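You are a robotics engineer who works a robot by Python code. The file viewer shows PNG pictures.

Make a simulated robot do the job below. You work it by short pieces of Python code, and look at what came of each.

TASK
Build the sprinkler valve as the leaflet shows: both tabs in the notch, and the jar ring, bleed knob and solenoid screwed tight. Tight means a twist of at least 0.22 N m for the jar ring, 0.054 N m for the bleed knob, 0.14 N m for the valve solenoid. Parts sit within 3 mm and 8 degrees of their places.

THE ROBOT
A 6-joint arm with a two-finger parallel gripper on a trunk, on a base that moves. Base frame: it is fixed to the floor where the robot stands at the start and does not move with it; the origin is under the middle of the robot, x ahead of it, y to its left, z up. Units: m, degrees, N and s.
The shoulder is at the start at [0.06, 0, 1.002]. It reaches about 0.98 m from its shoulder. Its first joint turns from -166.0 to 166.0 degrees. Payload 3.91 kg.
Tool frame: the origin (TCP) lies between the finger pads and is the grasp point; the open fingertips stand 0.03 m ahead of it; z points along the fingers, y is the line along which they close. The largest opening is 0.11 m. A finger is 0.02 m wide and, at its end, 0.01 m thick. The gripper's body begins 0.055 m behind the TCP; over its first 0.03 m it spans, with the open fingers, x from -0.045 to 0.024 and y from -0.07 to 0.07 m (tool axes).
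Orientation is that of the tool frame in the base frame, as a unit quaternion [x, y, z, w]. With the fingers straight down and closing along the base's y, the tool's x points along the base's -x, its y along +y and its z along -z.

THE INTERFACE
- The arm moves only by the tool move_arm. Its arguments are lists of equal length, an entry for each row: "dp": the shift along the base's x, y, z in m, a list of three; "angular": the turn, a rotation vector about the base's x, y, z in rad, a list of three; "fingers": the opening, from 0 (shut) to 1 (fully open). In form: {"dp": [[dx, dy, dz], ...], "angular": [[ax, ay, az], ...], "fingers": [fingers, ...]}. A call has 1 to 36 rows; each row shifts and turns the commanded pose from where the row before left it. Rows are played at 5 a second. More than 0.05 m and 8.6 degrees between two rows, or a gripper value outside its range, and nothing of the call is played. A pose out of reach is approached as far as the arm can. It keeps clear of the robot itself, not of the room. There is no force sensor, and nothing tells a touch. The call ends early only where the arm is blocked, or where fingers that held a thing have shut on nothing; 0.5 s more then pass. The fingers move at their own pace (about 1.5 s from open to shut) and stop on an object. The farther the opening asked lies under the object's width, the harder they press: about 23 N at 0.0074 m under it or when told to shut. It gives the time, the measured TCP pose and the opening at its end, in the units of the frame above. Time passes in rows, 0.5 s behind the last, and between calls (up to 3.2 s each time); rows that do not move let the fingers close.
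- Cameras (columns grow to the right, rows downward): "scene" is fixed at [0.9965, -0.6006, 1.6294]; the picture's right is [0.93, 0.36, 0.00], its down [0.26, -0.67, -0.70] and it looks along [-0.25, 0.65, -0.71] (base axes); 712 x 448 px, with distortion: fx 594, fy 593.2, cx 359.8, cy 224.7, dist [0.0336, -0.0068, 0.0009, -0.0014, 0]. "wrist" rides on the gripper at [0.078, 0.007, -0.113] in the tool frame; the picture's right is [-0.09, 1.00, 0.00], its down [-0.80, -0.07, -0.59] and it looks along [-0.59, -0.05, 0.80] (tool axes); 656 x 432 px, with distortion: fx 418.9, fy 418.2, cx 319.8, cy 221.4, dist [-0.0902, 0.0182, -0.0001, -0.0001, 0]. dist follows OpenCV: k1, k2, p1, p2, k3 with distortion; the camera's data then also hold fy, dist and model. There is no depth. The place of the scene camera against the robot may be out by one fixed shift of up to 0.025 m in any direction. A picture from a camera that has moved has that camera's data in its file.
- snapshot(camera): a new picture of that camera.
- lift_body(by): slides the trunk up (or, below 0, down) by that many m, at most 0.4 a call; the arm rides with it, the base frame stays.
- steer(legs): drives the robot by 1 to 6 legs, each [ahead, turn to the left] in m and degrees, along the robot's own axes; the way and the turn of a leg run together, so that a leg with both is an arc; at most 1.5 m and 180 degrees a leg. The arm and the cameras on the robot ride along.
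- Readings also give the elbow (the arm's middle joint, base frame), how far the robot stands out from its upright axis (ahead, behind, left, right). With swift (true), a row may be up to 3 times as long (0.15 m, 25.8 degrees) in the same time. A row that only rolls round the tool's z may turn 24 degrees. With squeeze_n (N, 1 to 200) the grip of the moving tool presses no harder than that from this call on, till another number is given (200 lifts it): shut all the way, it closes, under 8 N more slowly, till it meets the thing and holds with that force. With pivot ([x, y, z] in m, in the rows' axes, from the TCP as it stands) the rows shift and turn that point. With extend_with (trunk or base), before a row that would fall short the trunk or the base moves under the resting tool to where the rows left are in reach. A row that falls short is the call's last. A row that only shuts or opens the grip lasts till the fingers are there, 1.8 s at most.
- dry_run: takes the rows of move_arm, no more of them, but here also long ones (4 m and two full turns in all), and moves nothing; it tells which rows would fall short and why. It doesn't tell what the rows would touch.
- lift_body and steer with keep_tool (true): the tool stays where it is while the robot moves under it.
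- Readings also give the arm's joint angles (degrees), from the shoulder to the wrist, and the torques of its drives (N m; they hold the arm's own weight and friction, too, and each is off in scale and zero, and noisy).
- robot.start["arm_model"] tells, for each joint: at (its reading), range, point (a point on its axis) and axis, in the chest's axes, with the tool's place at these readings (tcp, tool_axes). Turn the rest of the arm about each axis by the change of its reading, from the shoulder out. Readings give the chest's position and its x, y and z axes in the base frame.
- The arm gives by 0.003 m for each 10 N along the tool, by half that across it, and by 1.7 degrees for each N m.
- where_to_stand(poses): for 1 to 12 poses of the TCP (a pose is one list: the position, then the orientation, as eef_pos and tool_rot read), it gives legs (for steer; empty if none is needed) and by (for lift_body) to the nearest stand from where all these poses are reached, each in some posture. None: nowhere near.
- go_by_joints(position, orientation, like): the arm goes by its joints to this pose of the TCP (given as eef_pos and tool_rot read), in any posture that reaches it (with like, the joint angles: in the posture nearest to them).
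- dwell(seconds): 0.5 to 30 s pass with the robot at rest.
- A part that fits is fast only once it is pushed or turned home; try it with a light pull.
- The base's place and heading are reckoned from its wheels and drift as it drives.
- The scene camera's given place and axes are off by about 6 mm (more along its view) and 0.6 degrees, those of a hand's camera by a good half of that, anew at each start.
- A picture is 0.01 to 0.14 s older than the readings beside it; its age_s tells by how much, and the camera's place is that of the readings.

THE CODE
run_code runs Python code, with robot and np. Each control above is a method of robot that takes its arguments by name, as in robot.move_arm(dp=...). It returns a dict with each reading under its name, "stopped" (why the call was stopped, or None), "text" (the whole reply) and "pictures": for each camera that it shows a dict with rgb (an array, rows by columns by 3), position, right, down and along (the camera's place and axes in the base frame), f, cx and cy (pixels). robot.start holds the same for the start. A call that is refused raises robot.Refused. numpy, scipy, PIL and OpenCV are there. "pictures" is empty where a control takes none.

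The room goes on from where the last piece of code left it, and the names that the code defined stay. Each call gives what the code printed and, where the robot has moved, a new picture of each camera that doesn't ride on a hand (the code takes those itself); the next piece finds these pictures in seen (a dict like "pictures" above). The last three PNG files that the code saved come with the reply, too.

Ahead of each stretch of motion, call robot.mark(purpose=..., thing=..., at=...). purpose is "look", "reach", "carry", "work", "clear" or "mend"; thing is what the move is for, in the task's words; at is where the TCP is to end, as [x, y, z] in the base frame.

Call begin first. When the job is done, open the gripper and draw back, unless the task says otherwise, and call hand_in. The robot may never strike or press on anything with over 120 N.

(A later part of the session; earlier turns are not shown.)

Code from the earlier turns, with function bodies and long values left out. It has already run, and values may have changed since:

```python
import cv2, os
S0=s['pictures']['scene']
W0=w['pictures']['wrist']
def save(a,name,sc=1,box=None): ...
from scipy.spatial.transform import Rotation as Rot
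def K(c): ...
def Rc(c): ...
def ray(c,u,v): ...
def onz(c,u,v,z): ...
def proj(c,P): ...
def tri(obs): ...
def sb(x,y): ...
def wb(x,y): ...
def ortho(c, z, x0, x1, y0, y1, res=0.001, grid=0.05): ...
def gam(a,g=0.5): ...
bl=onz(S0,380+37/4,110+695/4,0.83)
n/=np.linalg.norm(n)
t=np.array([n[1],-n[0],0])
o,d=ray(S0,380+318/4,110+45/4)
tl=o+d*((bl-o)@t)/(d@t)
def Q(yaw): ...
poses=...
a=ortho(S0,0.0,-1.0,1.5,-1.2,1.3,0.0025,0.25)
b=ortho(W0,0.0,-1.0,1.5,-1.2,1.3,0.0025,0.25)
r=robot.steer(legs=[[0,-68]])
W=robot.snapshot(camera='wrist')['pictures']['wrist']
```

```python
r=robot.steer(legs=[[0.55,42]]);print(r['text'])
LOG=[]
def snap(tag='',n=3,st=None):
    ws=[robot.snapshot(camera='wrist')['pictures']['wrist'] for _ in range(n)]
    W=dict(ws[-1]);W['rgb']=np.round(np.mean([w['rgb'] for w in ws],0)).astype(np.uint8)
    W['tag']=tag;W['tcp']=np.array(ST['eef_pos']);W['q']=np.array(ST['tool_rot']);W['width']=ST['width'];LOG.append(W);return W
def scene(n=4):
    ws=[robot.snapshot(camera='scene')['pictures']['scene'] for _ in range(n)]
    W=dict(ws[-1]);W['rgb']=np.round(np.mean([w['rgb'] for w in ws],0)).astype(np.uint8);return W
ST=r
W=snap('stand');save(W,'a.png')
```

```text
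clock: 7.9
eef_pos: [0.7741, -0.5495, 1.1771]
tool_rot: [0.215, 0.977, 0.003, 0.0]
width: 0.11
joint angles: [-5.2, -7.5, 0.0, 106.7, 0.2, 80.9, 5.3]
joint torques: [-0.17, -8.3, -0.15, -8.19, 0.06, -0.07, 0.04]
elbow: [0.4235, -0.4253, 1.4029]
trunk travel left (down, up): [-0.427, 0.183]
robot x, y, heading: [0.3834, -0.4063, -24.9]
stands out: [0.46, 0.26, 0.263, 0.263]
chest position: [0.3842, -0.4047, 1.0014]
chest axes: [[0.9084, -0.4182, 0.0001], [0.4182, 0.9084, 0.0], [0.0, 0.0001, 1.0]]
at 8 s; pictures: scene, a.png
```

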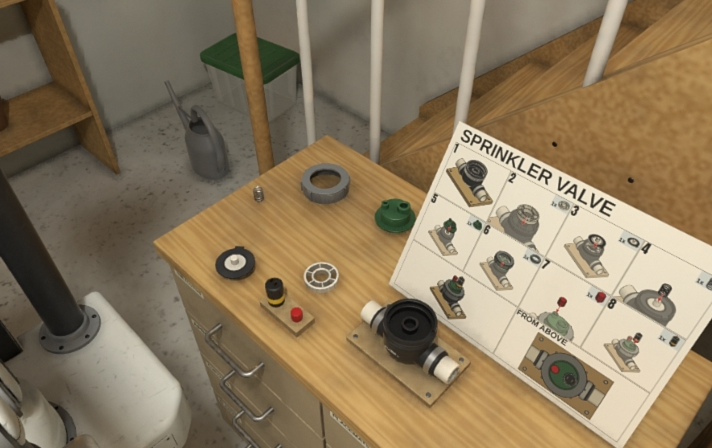

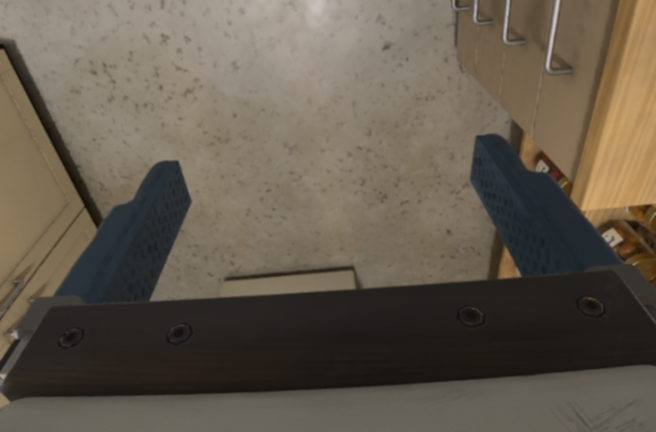

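```python
R0=Rot.from_quat([0,1,0,0])
def RY(y): return Rot.from_euler('z',y,degrees=True)*R0
def yawof(q):
    m=(Rot.from_quat(q)*R0.inv()); return m.as_euler('ZYX',degrees=True)
CMD={'p':np.array(ST['eef_pos'],float),'R':Rot.from_quat(ST['tool_rot']),'yaw':yawof(ST['tool_rot'])[0],'w':0.11}
def show(r):
    print('t',r['clock'],'p',r['eef_pos'],'cmd',CMD['p'],'ypr',yawof(r['tool_rot']).round(2),'cy',round(CMD['yaw'],2),'w',r['width'],'stop',r['stopped']);print('   j',r['joint angles'],'tq',r['joint torques'])
def plan(wps,v=0.045,av=8.0,ease=True):
    # wps: list of (p,yaw,width); piecewise linear with rounded corners
    pts=[np.r_[CMD['p'],CMD['yaw'],CMD['w']]]
    for p,y,w in wps:
        l=pts[-1]; pts.append(np.r_[l[:3] if p is None else p, l[3] if y is None else y, l[4] if w is None else w])
    pts=np.array(pts,float);d=np.diff(pts,axis=0)
    vs=np.broadcast_to(v,len(d))
    T=np.r_[0,np.cumsum(np.maximum(np.maximum(np.linalg.norm(d[:,:3],axis=1)/vs,abs(d[:,3])/av),1e-3))]
    n=int(np.ceil(T[-1]))
    if ease and T[-1]>1.5:
        n+=1; sp=np.ones(n);sp[0]=sp[-1]=.5
    else: sp=np.ones(max(n,1))
    ts=np.cumsum(sp)/sp.sum()*T[-1]
    return np.array([np.interp(ts,T,pts[:,k]) for k in range(5)]).T
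def play(rows,quiet=False,**kw):
    global ST
    for i in range(0,len(rows),36):
        dp=[];an=[];fi=[];p=CMD['p'].copy();R=CMD['R']
        for x in rows[i:i+36]:
            Rn=RY(x[3]);dp.append((x[:3]-p).tolist());an.append((Rn*R.inv()).as_rotvec().tolist());fi.append(float(np.clip(x[4]/0.11,0,1)));p=x[:3].copy();R=Rn
        r=robot.move_arm(dp=dp,angular=an,fingers=fi,**kw);ST=r
        CMD.update(p=p,R=R,yaw=x[3],w=x[4])
        if r['stopped']:
            print('STOPPED',r['text']);break
    if not quiet: show(r)
    return r
def go(p=None,yaw=None,w=None,v=0.045,av=8.0,quiet=False,**kw): return play(plan([(p,yaw,w)],v,av),quiet,**kw)
def path(wps,v=0.045,av=8.0,quiet=False,**kw): return play(plan(wps,v,av),quiet,**kw)
r=go([0.79,-0.15,1.03],35,0.09)
print(r['text'])
W=snap('way1');save(gam(W,.7),'a.png',2)
```

```text
t 10.5 p [0.7909, -0.1494, 1.0304] cmd [ 0.79 -0.15  1.03] ypr [34.8   0.14 -0.08] cy 35.0 w 0.0899 stop None
   j [-63.4, 10.9, 0.0, 109.1, -0.1, 60.1, 3.8] tq [0.2, -14.61, -0.02, -7.89, 0.15, -0.07, -0.05]
clock: 10.5
eef_pos: [0.7909, -0.1494, 1.0304]
tool_rot: [-0.299, 0.954, -0.001, -0.001]
width: 0.0899
joint angles: [-63.4, 10.9, 0.0, 109.1, -0.1, 60.1, 3.8]
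joint torques: [0.2, -14.61, -0.02, -7.89, 0.15, -0.07, -0.05]
elbow: [0.5243, -0.3602, 1.3884]
joints allow a turn about the tool's z of: [160.0, -170.0]
trunk travel left (down, up): [-0.427, 0.183]
robot x, y, heading: [0.3833, -0.4062, -24.9]
stands out: [0.323, 0.26, 0.459, 0.263]
chest position: [0.3841, -0.4048, 1.0014]
chest axes: [[0.9083, -0.4182, 0.0001], [0.4182, 0.9083, 0.0002], [-0.0002, -0.0001, 1.0]]
at 10 s; pictures: scene, a.png
```

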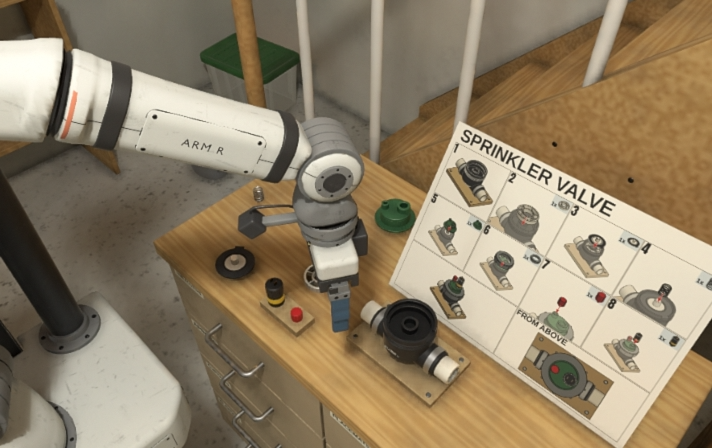

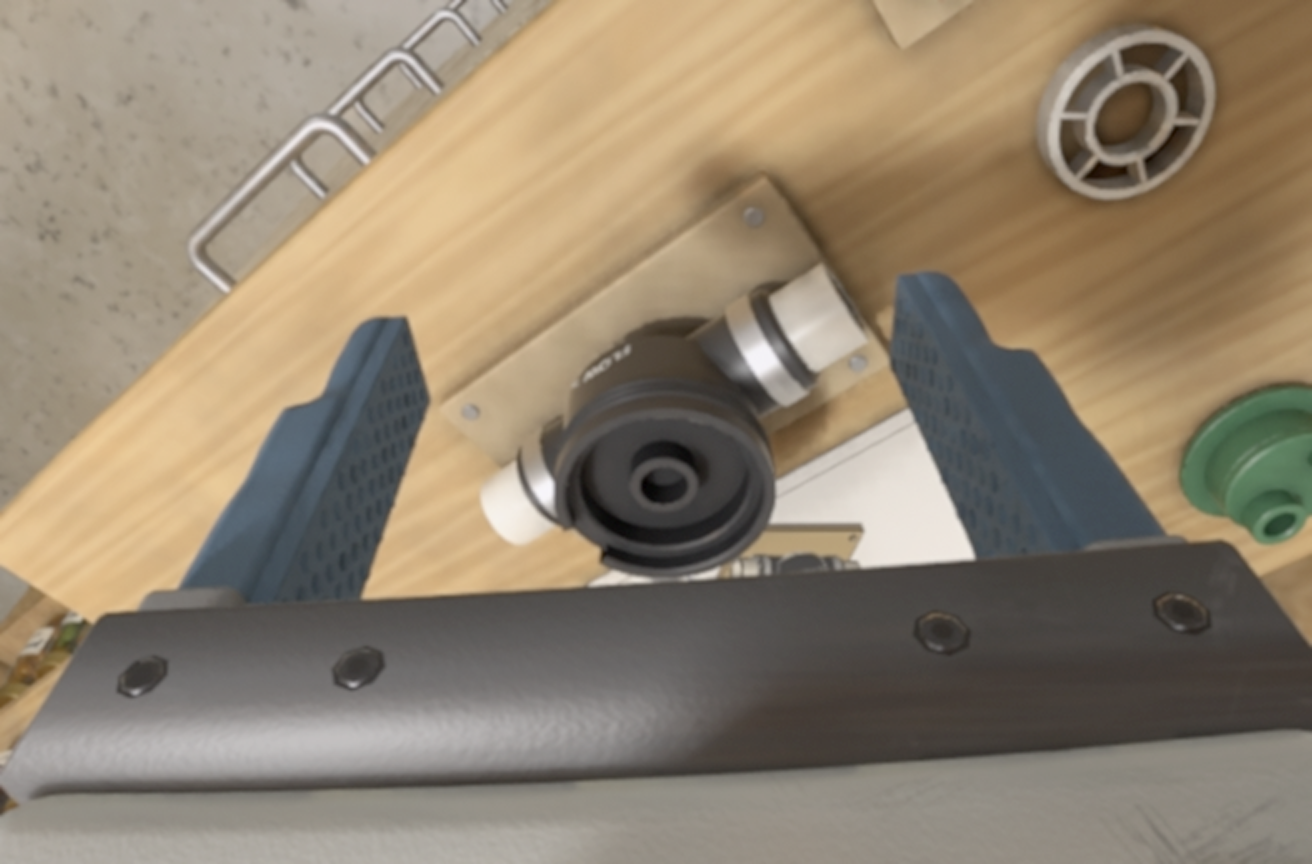

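```python
W1=LOG[-1]; S1=scene()
save(gam(W1,.5),'a.png',8,(260,160,410,300))
save(gam(S1,.8),'b.png',5,(220,150,440,370))
def sa(x,y): return (345+(x+.5)/10-.5,285+(y+.5)/10-.5)
for n,a,b in [('scr1',sa(105,512),wb(754,217)),('scr2',sa(835,1097),wb(471,411)),('seat',sa(651,385),wb(665,483)),('supp',sb(525,540),wb(1132,116)),('solport',sb(856,262),wb(1276,521))]:
    print(n,tri([(S0,*a),(W1,*b)]))
print(onz(W1,*wb(1132,116),0.84))
```

```text
scr1 (array([ 0.8005, -0.0974,  0.8366]), [np.float64(0.0079), np.float64(0.0079)])
scr2 (array([ 0.9365, -0.1543,  0.8373]), [np.float64(0.0069), np.float64(0.0069)])
seat (array([ 0.8827, -0.0902,  0.9052]), [np.float64(0.0074), np.float64(0.0074)])
supp (array([ 0.7   , -0.0057,  0.843 ]), [np.float64(0.0079), np.float64(0.0079)])
solport (array([0.788 , 0.1597, 0.8873]), [np.float64(0.0033), np.float64(0.0033)])
[0.7019 0.0051 0.84  ]
at 10 s; pictures: a.png, b.png
```

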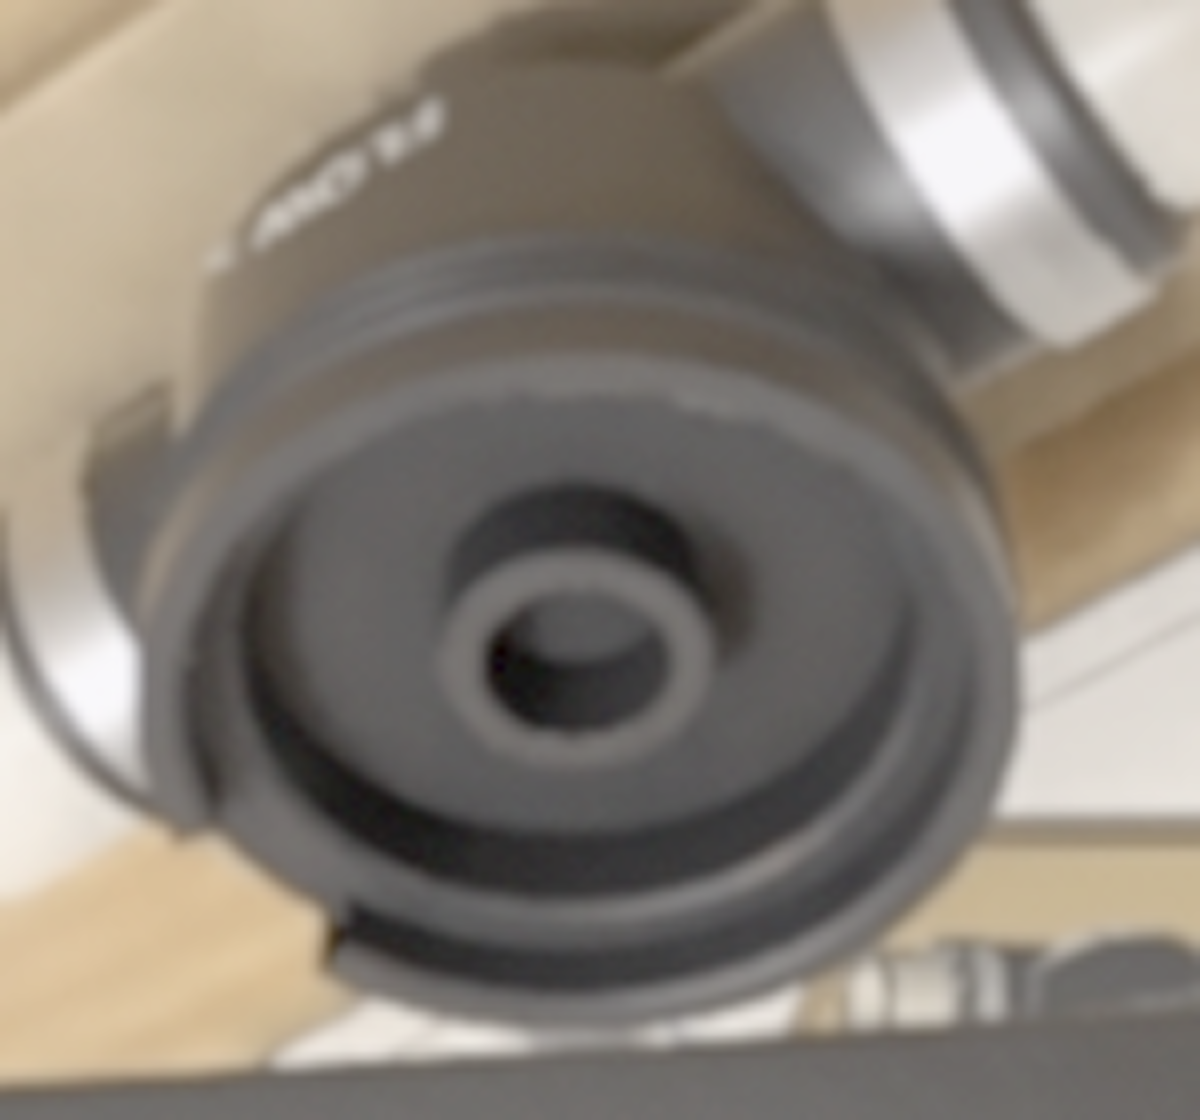

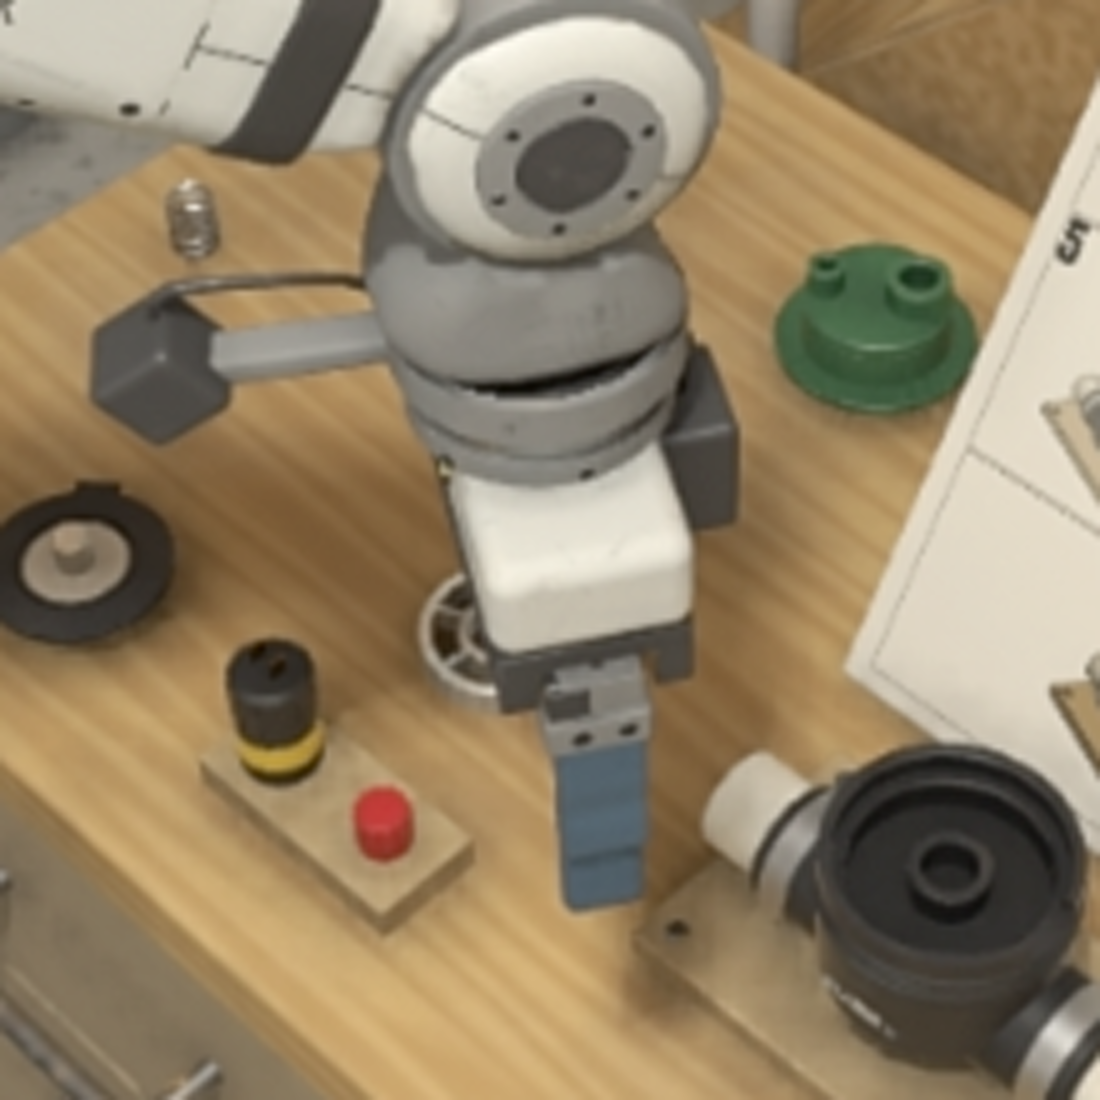

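```python
r=go([0.715,-0.02,0.985],35,0.08)
W2=snap('way2');save(gam(W2,.7),'a.png',2);S2=scene()
```

```text
t 11.9 p [0.7148, -0.019, 0.9848] cmd [ 0.715 -0.02   0.985] ypr [34.66  0.1  -0.33] cy 35.0 w 0.0811 stop None
   j [-80.9, 19.5, 0.0, 104.7, -0.3, 56.0, 21.5] tq [0.11, -17.7, 0.3, -7.55, 0.18, 0.03, -0.05]
at 12 s; pictures: scene, a.png
```

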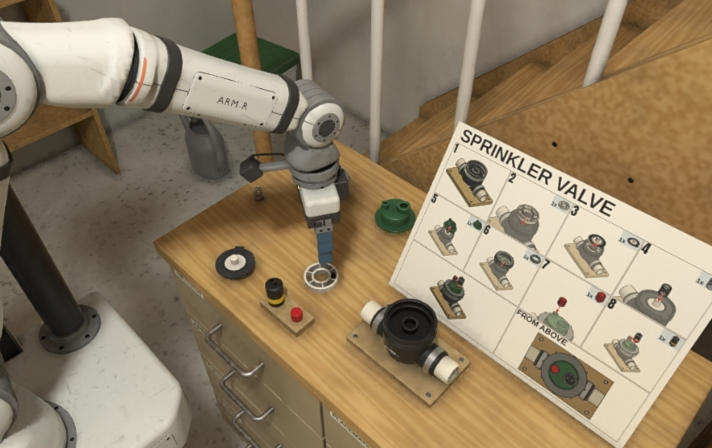

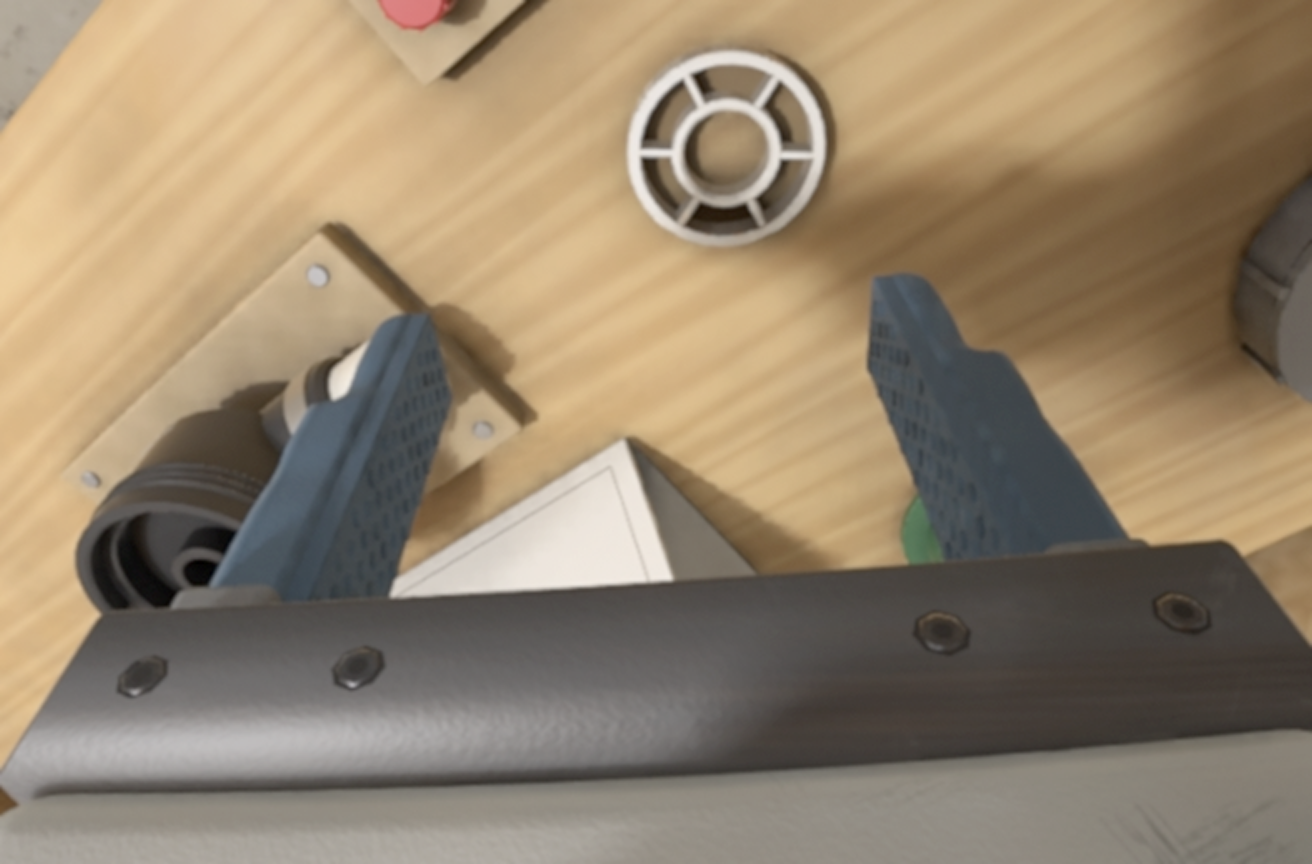

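```python
for n,a,b in [('scr1',wb(317,275),wb(754,217)),('scr2',wb(91,480),wb(471,411)),('scr3',wb(482,429),wb(857,364)),('seat',wb(199,572),wb(665,483)),('supp',wb(727,151),wb(1132,116)),('block',wb(426,82),wb(905,48))]:
    print(n,tri([(W2,*a),(W1,*b)]))
def toolcam(W):
    R=Rot.from_quat(W['q']).as_matrix(); return R.T@(W['position']-W['tcp']), R.T@Rc(W)
for W in LOG: 
    p,R=toolcam(W);print(p,Rot.from_matrix(R).as_rotvec())
def t2w(W,P): return Rot.from_quat(W['q']).apply(P)+W['tcp']
def view(W,box,sc,pts=(),lines=(),g=0.7):
    a=cv2.resize(gam(W,g)[box[1]:box[3],box[0]:box[2]],None,fx=sc,fy=sc,interpolation=cv2.INTER_CUBIC)
    f=lambda uv:((np.atleast_2d(uv)-box[:2]+.5)*sc-.5)
    cols=[(255,0,0),(0,255,0),(0,128,255),(255,255,0),(255,0,255),(0,255,255)]
    for i,P in enumerate(pts):
        for u in f(proj(W,P)): cv2.circle(a,tuple(np.round(u).astype(int)),2,cols[i%6],-1)
    for i,P in enumerate(lines):
        cv2.polylines(a,[np.round(f(proj(W,P))*16).astype(np.int32)],False,cols[i%6],1,cv2.LINE_AA,4)
    return a
def fing(W):
    h=W['width']/2
    return [t2w(W,[[.01,s*h,-.02],[.01,s*h,.03],[-.01,s*h,.03],[-.01,s*h,-.02]]) for s in (1,-1)]
save(view(W2,(140,110,520,310),4,lines=fing(W2)),'a.png')
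save(view(S2,(280,190,370,300),9,lines=fing(W2)),'b.png')
```

```text
scr1 (array([ 0.8027, -0.0931,  0.8462]), [np.float64(0.0002), np.float64(0.0002)])
scr2 (array([ 0.9355, -0.1493,  0.8464]), [np.float64(0.0005), np.float64(0.0005)])
scr3 (array([ 0.8339, -0.0199,  0.8455]), [np.float64(0.0001), np.float64(0.0001)])
seat (array([ 0.8802, -0.087 ,  0.9148]), [np.float64(0.0003), np.float64(0.0003)])
supp (array([0.7024, 0.0032, 0.8435]), [np.float64(0.0004), np.float64(0.0004)])
block (array([ 0.7274, -0.0835,  0.8478]), [np.float64(0.0), np.float64(0.0)])
[ 0.0794  0.0093 -0.1123] [-0.4818 -0.5292  1.5945]
[ 0.077   0.0083 -0.1124] [-0.4829 -0.5287  1.5954]
[ 0.0772  0.0063 -0.1132] [-0.4847 -0.5265  1.597 ]
at 12 s; pictures: a.png, b.png
```

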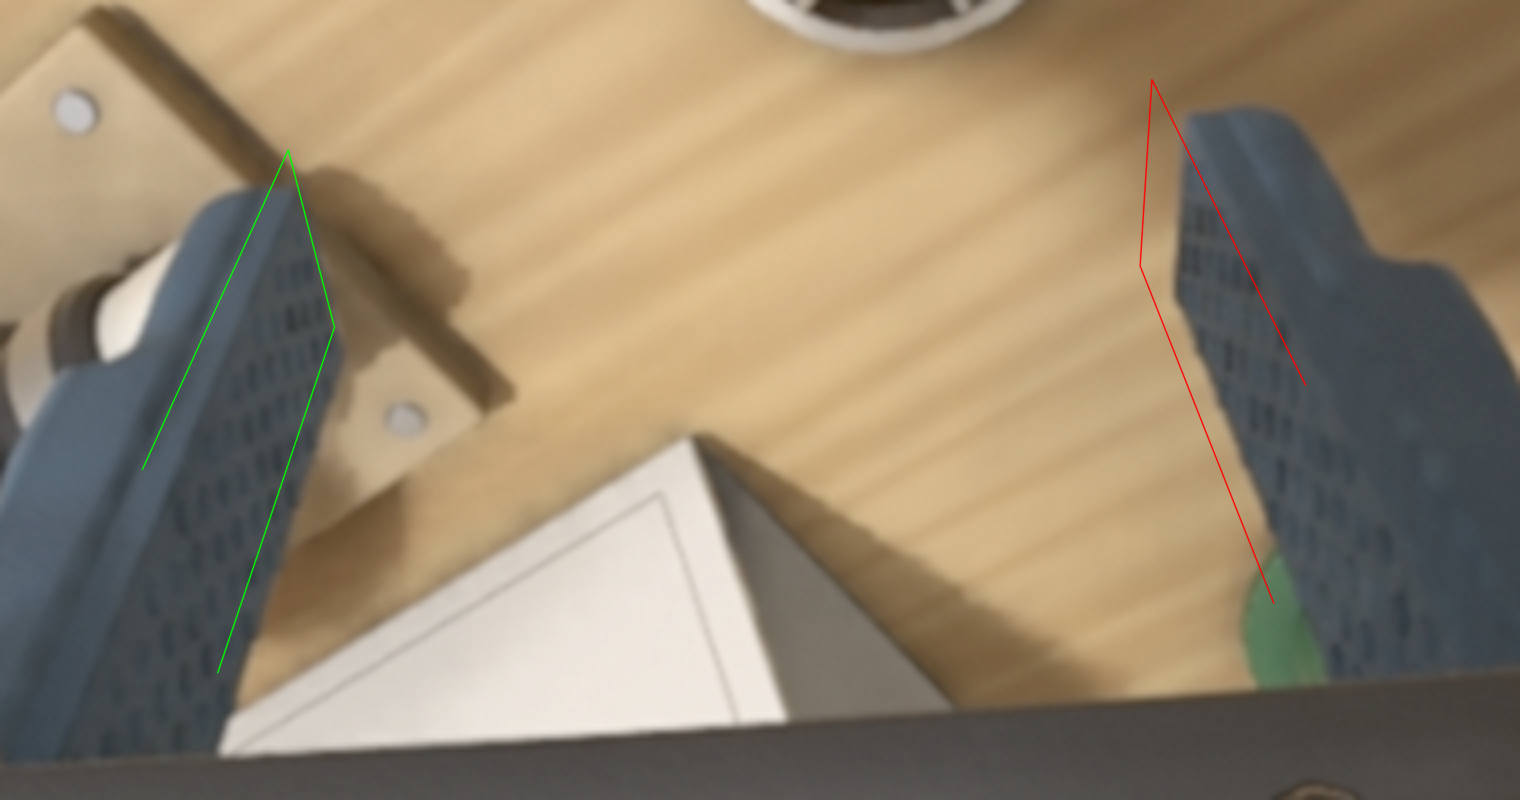

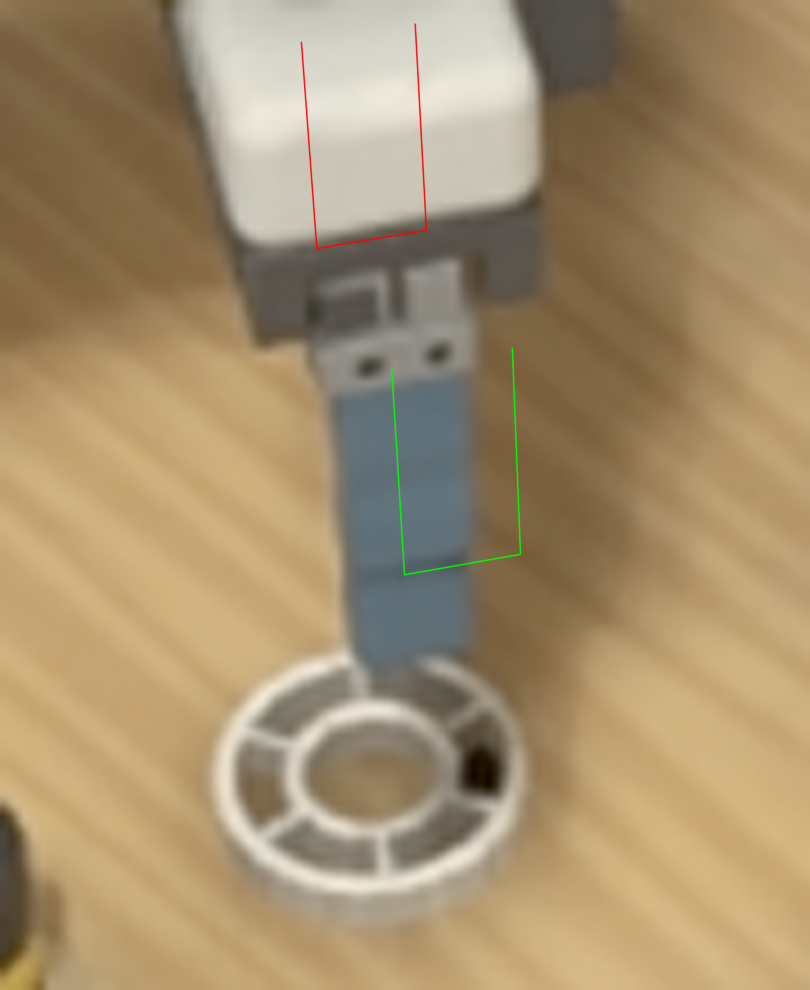

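```python
PN=np.array([0.078,0.007,-0.113]); RN=Rot.from_rotvec([[-0.4818,-0.5292,1.5945],[-0.4829,-0.5287,1.5954],[-0.4847,-0.5265,1.597]]).mean()
def camtool(W):
    R=Rot.from_matrix(Rc(W))*RN.inv(); return W['position']-R.apply(PN),R
for W in [W0]+LOG:
    p,R=camtool(W);print(p,yawof(R.as_quat()))
for i in range(2):
    w=robot.snapshot(camera='wrist');p,R=camtool(w['pictures']['wrist']);print(w.keys(),p,yawof(R.as_quat()))
d=w['pictures']['wrist']['rgb'].astype(np.float32).mean(2)[20:130,300:430];e=W2['rgb'].astype(np.float32).mean(2)[20:130,300:430]
print(cv2.phaseCorrelate(d,e))
W2b=snap('way2b')
r=go([0.701,0.001,0.905],35,0.076)
W3=snap('sup');save(gam(W3,.8),'a.png',2);p,R=camtool(W3);print(p,yawof(R.as_quat()))
```

```text
[0.4151 0.033  1.1777] [-0.0189  0.1174  0.0611]
[ 0.7737 -0.547   1.1765] [-24.7883   0.0836   0.2371]
[ 0.791  -0.1478  1.0298] [34.8055  0.1308 -0.1057]
[ 0.7157 -0.019   0.985 ] [34.6217  0.1055 -0.1953]
dict_keys(['stopped', 'text', 'taken', 'pictures']) [ 0.7157 -0.019   0.985 ] [34.6217  0.1055 -0.1953]
dict_keys(['stopped', 'text', 'taken', 'pictures']) [ 0.7157 -0.019   0.985 ] [34.6217  0.1055 -0.1953]
((0.4870031796030645, 0.007644979319415768), 0.9899714599420995)
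t 12.9 p [0.7006, 0.0017, 0.9036] cmd [0.701 0.001 0.905] ypr [34.66  0.1  -0.33] cy 35.0 w 0.0771 stop None
   j [-83.5, 27.1, 0.0, 107.4, -0.3, 45.8, 24.2] tq [-0.01, -18.98, -0.09, -6.94, 0.18, -0.06, -0.04]
[0.7005 0.0037 0.9036] [34.7293  0.177  -0.2718]
at 13 s; pictures: scene, a.png
```

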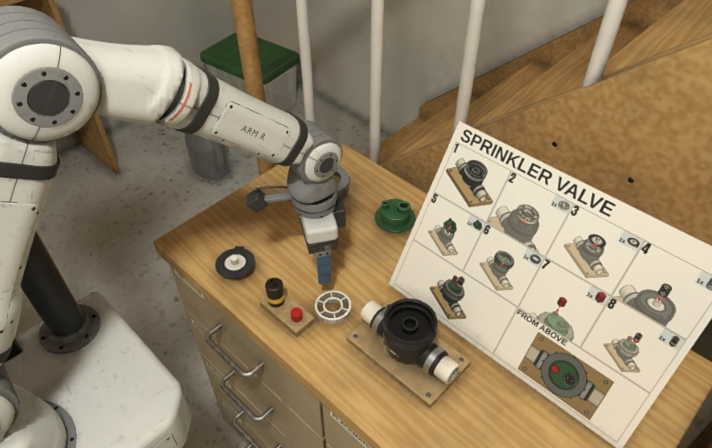

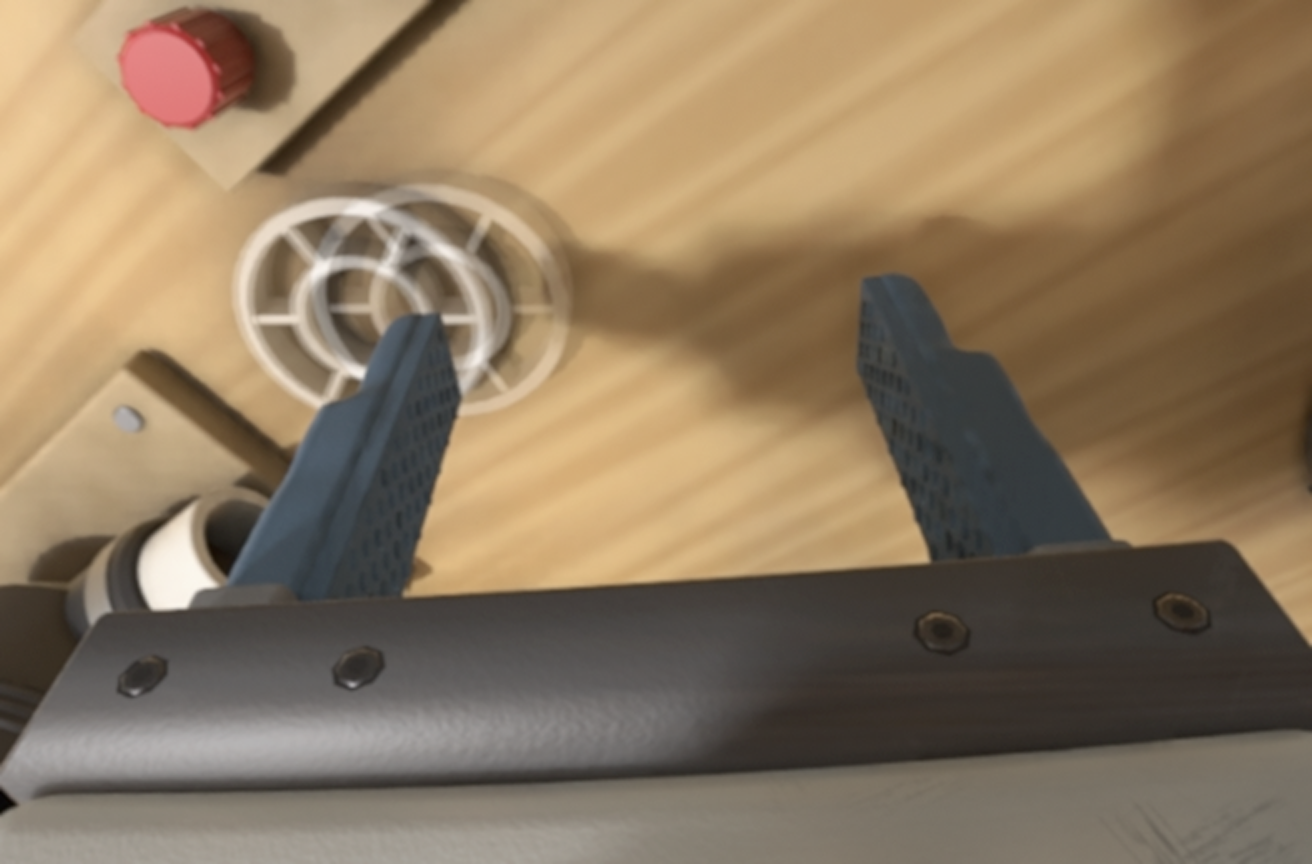

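```python
LOG.pop()
Wa=snap('x');LOG.pop();W3=snap('sup');S3=scene()
print(np.abs(Wa['rgb'].astype(int)-W3['rgb']).max())
save(gam(W3,.8),'a.png',2);save(S3,'b.png',4,(190,140,490,420))
p,R=camtool(W3);print(p,yawof(R.as_quat()))
```

```text
3
[0.7005 0.0037 0.9036] [34.7293  0.177  -0.2718]
at 13 s; pictures: a.png, b.png
```

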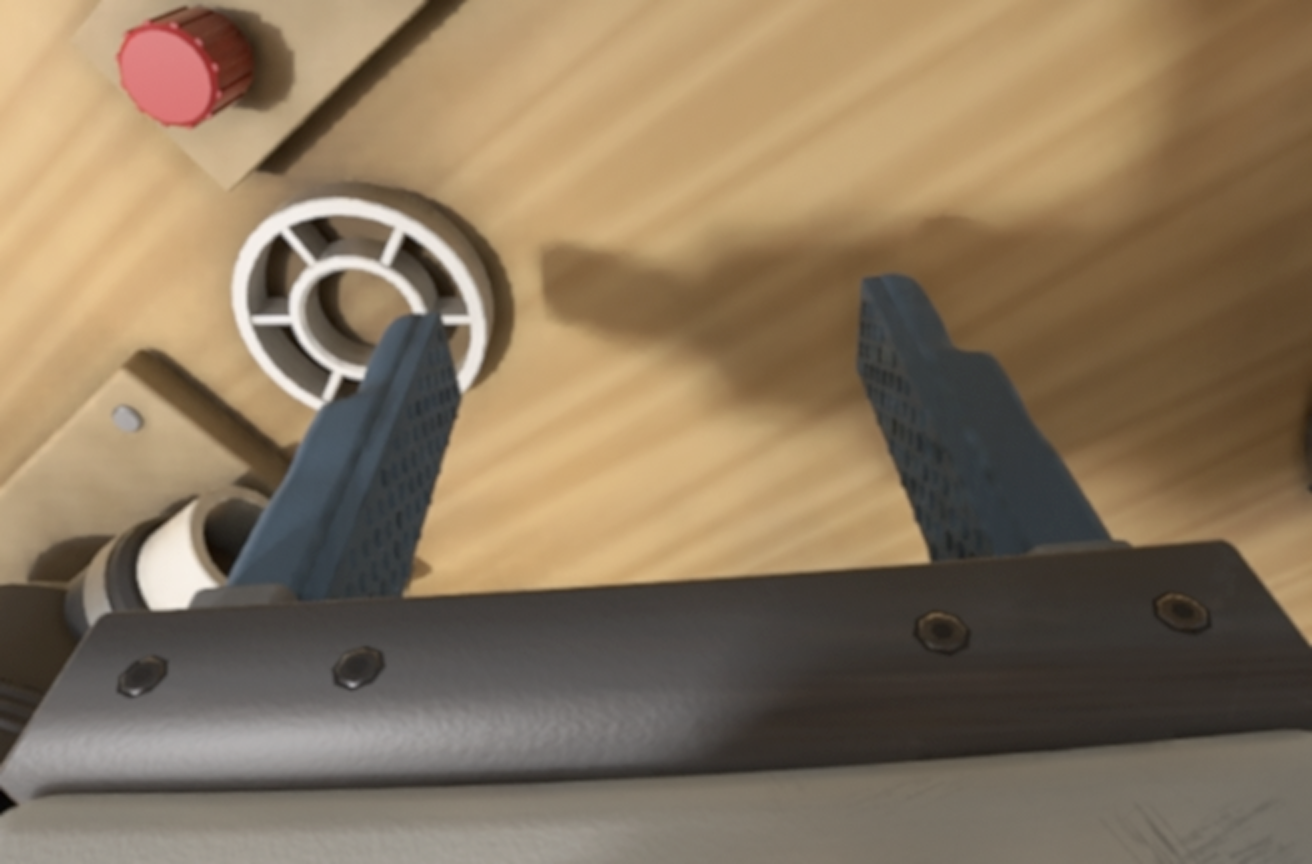

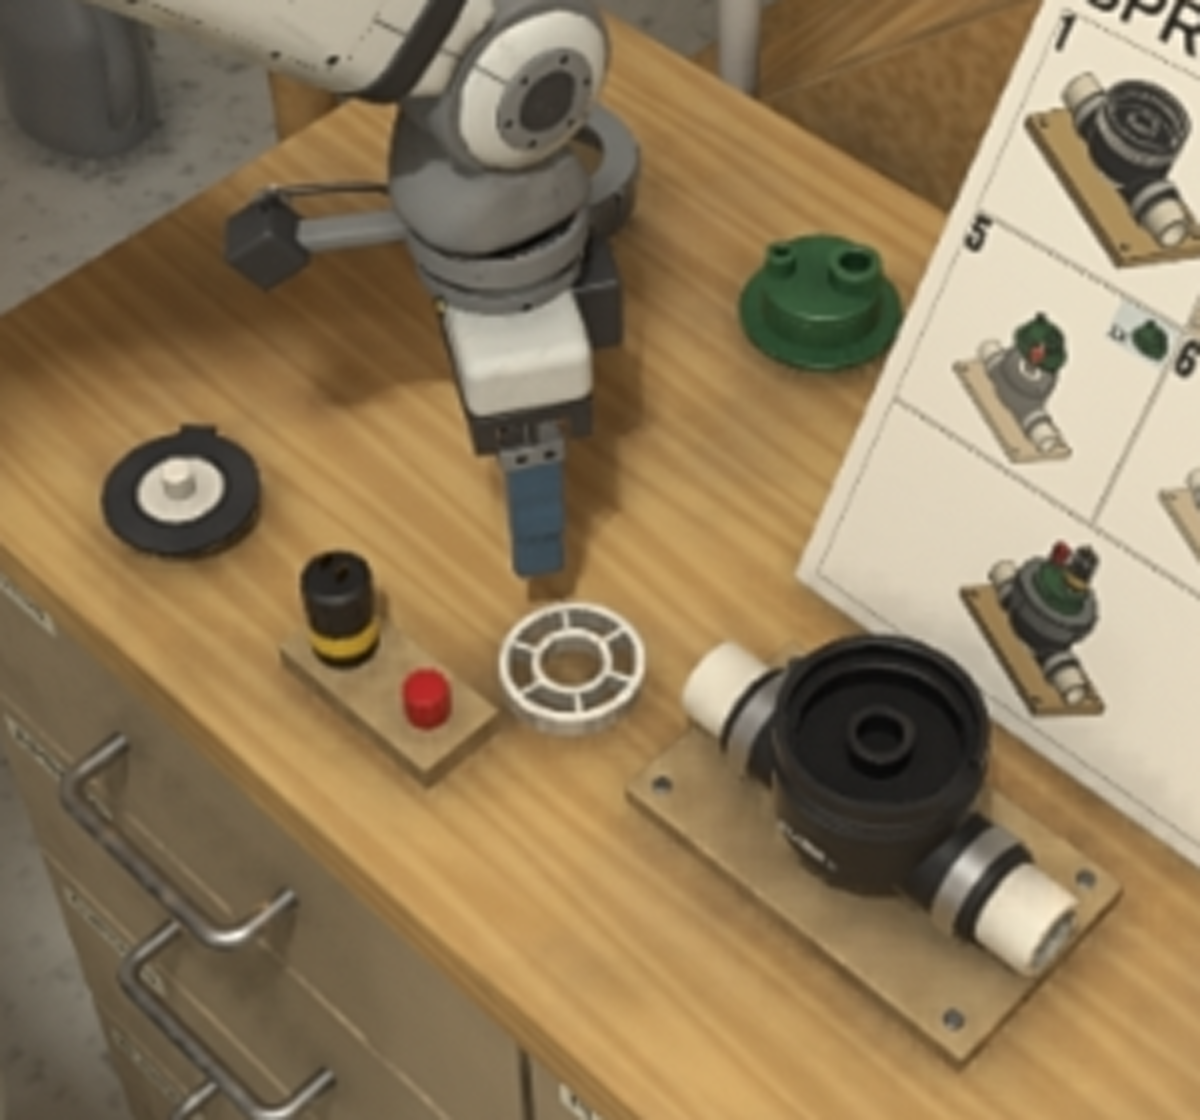

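```python
def snap(tag='',n=3):
    robot.snapshot(camera='wrist')
    ws=[robot.snapshot(camera='wrist')['pictures']['wrist'] for _ in range(n)]
    W=dict(ws[-1]);W['rgb']=np.round(np.mean([w['rgb'] for w in ws],0)).astype(np.uint8)
    W['tag']=tag;W['tcp']=np.array(ST['eef_pos']);W['q']=np.array(ST['tool_rot']);W['width']=ST['width'];W['cmd']=CMD['p'].copy();W['st']=ST;LOG.append(W);return W
def crop(W,c,h=12,sc=14,g=.7):
    x,y=int(round(c[0])),int(round(c[1]));im=np.pad(gam(W,g),((h,h),(h,h),(0,0)))
    a=cv2.resize(im[y:y+2*h+1,x:x+2*h+1],None,fx=sc,fy=sc,interpolation=cv2.INTER_CUBIC)
    u=((np.array(c)-[x-h,y-h]+.5)*sc-.5).round().astype(int)
    cv2.drawMarker(a,tuple(u),(255,0,0),cv2.MARKER_CROSS,14,1);cv2.putText(a,'%.1f %.1f'%tuple(c),(2,14),0,.5,(0,255,255));return a
def tile(ims,n=4):
    ims=list(ims)+[np.zeros_like(ims[0])]*(-len(ims)%n);return np.vstack([np.hstack(ims[i:i+n]) for i in range(0,len(ims),n)])
from scipy.ndimage import map_coordinates, gaussian_filter
def edges(W,uv,nr,rng=2.5,sign=0,thr=3):
    im=W['rgb'].astype(float);ts=np.arange(-rng-1,rng+1.01,.25);out=[];idx=[]
    P=uv[:,None,:]+ts[None,:,None]*nr[:,None,:]
    if 'spl' not in W:
        from scipy.ndimage import spline_filter
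        W['spl']=[spline_filter(gaussian_filter(im[...,k],.5)) for k in range(3)]
    pr=np.stack([map_coordinates(W['spl'][k],[P[...,1],P[...,0]],order=3,prefilter=False,mode='mirror') for k in range(3)],-1)
    g=(pr[:,4:]-pr[:,:-4]);t=ts[2:-2]
    s=np.linalg.norm(g,axis=2)/3**.5 if sign==0 else sign*g.mean(2)
    for i in range(len(uv)):
        if not(2<uv[i,0]<im.shape[1]-3 and 2<uv[i,1]<im.shape[0]-3): continue
        j=np.argmax(s[i])
        if j==0 or j==len(t)-1 or s[i,j]<thr: continue
        a,b,c=s[i,j-1:j+2];out.append(uv[i]+nr[i]*(t[j]+.25*.5*(a-c)/(a-2*b+c)));idx.append(i)
    return np.array(out).reshape(-1,2),idx
def lineedge(W,a,b):
    a=np.array(a,float);b=np.array(b,float);d=(b-a)/np.linalg.norm(b-a);n=np.array([-d[1],d[0]])
    uv=a+np.linspace(0,1,20)[:,None]*(b-a);e,_=edges(W,uv,np.tile(n,(20,1)),3)
    vx,vy,x,y=cv2.fitLine(e.astype(np.float32),cv2.DIST_HUBER,0,.01,.01).ravel();return np.cross([x,y,1],[x+vx,y+vy,1])
def inter(l,m): x=np.cross(l,m);return x[:2]/x[2]
def fcorners(W,L1,L2,R1,R2,Lb,Rb):
    o=[]
    for c1,c2,cb,s in ((L1,L2,Lb,-1),(R1,R2,Rb,1)):
        c1,c2,cb=[np.array(wb(*c)) for c in (c1,c2,cb)]
        tip=lineedge(W,c1*.85+c2*.15,c1*.15+c2*.85);far=lineedge(W,c2*.9+cb*.1,cb);top=lineedge(W,c1+s*np.array([3,-.27]),c1+s*np.array([14,-1.2]))
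        o+=[inter(tip,top),inter(tip,far)]
    return o
Wst=LOG[0]
FC=[(Wst,0.11,fcorners(Wst,(356,320),(382,403),(952,271),(941,358),(310,570),(1030,530))),
    (W1,W1['width'],fcorners(W1,(406,316),(430,398),(898,275),(892,365),(370,560),(965,530))),
    (W3,W3['width'],fcorners(W3,(440,313),(462,396),(862,278),(857,368),(420,545),(922,530)))]
save(tile([crop(W,c) for W,_,cs in FC for c in cs]),'a.png')
from scipy.optimize import least_squares
def fpts(w): h=w/2;return np.array([[.01,-h,.03],[-.01,-h,.03],[.01,h,.03],[-.01,h,.03]])
def tcam(x):
    M=(RN*Rot.from_rotvec(x[3:6])).as_matrix();c=dict(W0);c.update(position=PN+x[:3],right=M[:,0],down=M[:,1],along=M[:,2]);return c
def res(x):
    c=tcam(x);r=[((proj(c,fpts(w+x[6+i]))-np.array(cs))/.7).ravel() for i,(W,w,cs) in enumerate(FC)]
    return np.concatenate(r+[x[:3]/.003,x[3:6]/np.radians(.3),x[6:]/.0003])
s=least_squares(res,np.zeros(9),x_scale=.001);print(s.x*1000,res(s.x))
```

```text
[ 1.63   -2.3258  4.9009 -7.7047 -0.6724  4.1782  0.1496  0.371   0.3068] [-0.4701 -1.7406  0.9299  1.8816  0.0628 -1.7523 -0.5097  2.5097  0.1137
 -1.8964  1.2184  1.8968 -0.1049 -1.5109 -0.7637  2.6537 -0.5129 -1.9521
  1.2853  1.7057  0.2371 -1.8055 -1.4622  0.6314  0.5433 -0.7753  1.6336
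 -1.4715 -0.1284  0.798   0.4986  1.2368  1.0226]
at 13 s; pictures: a.png
```

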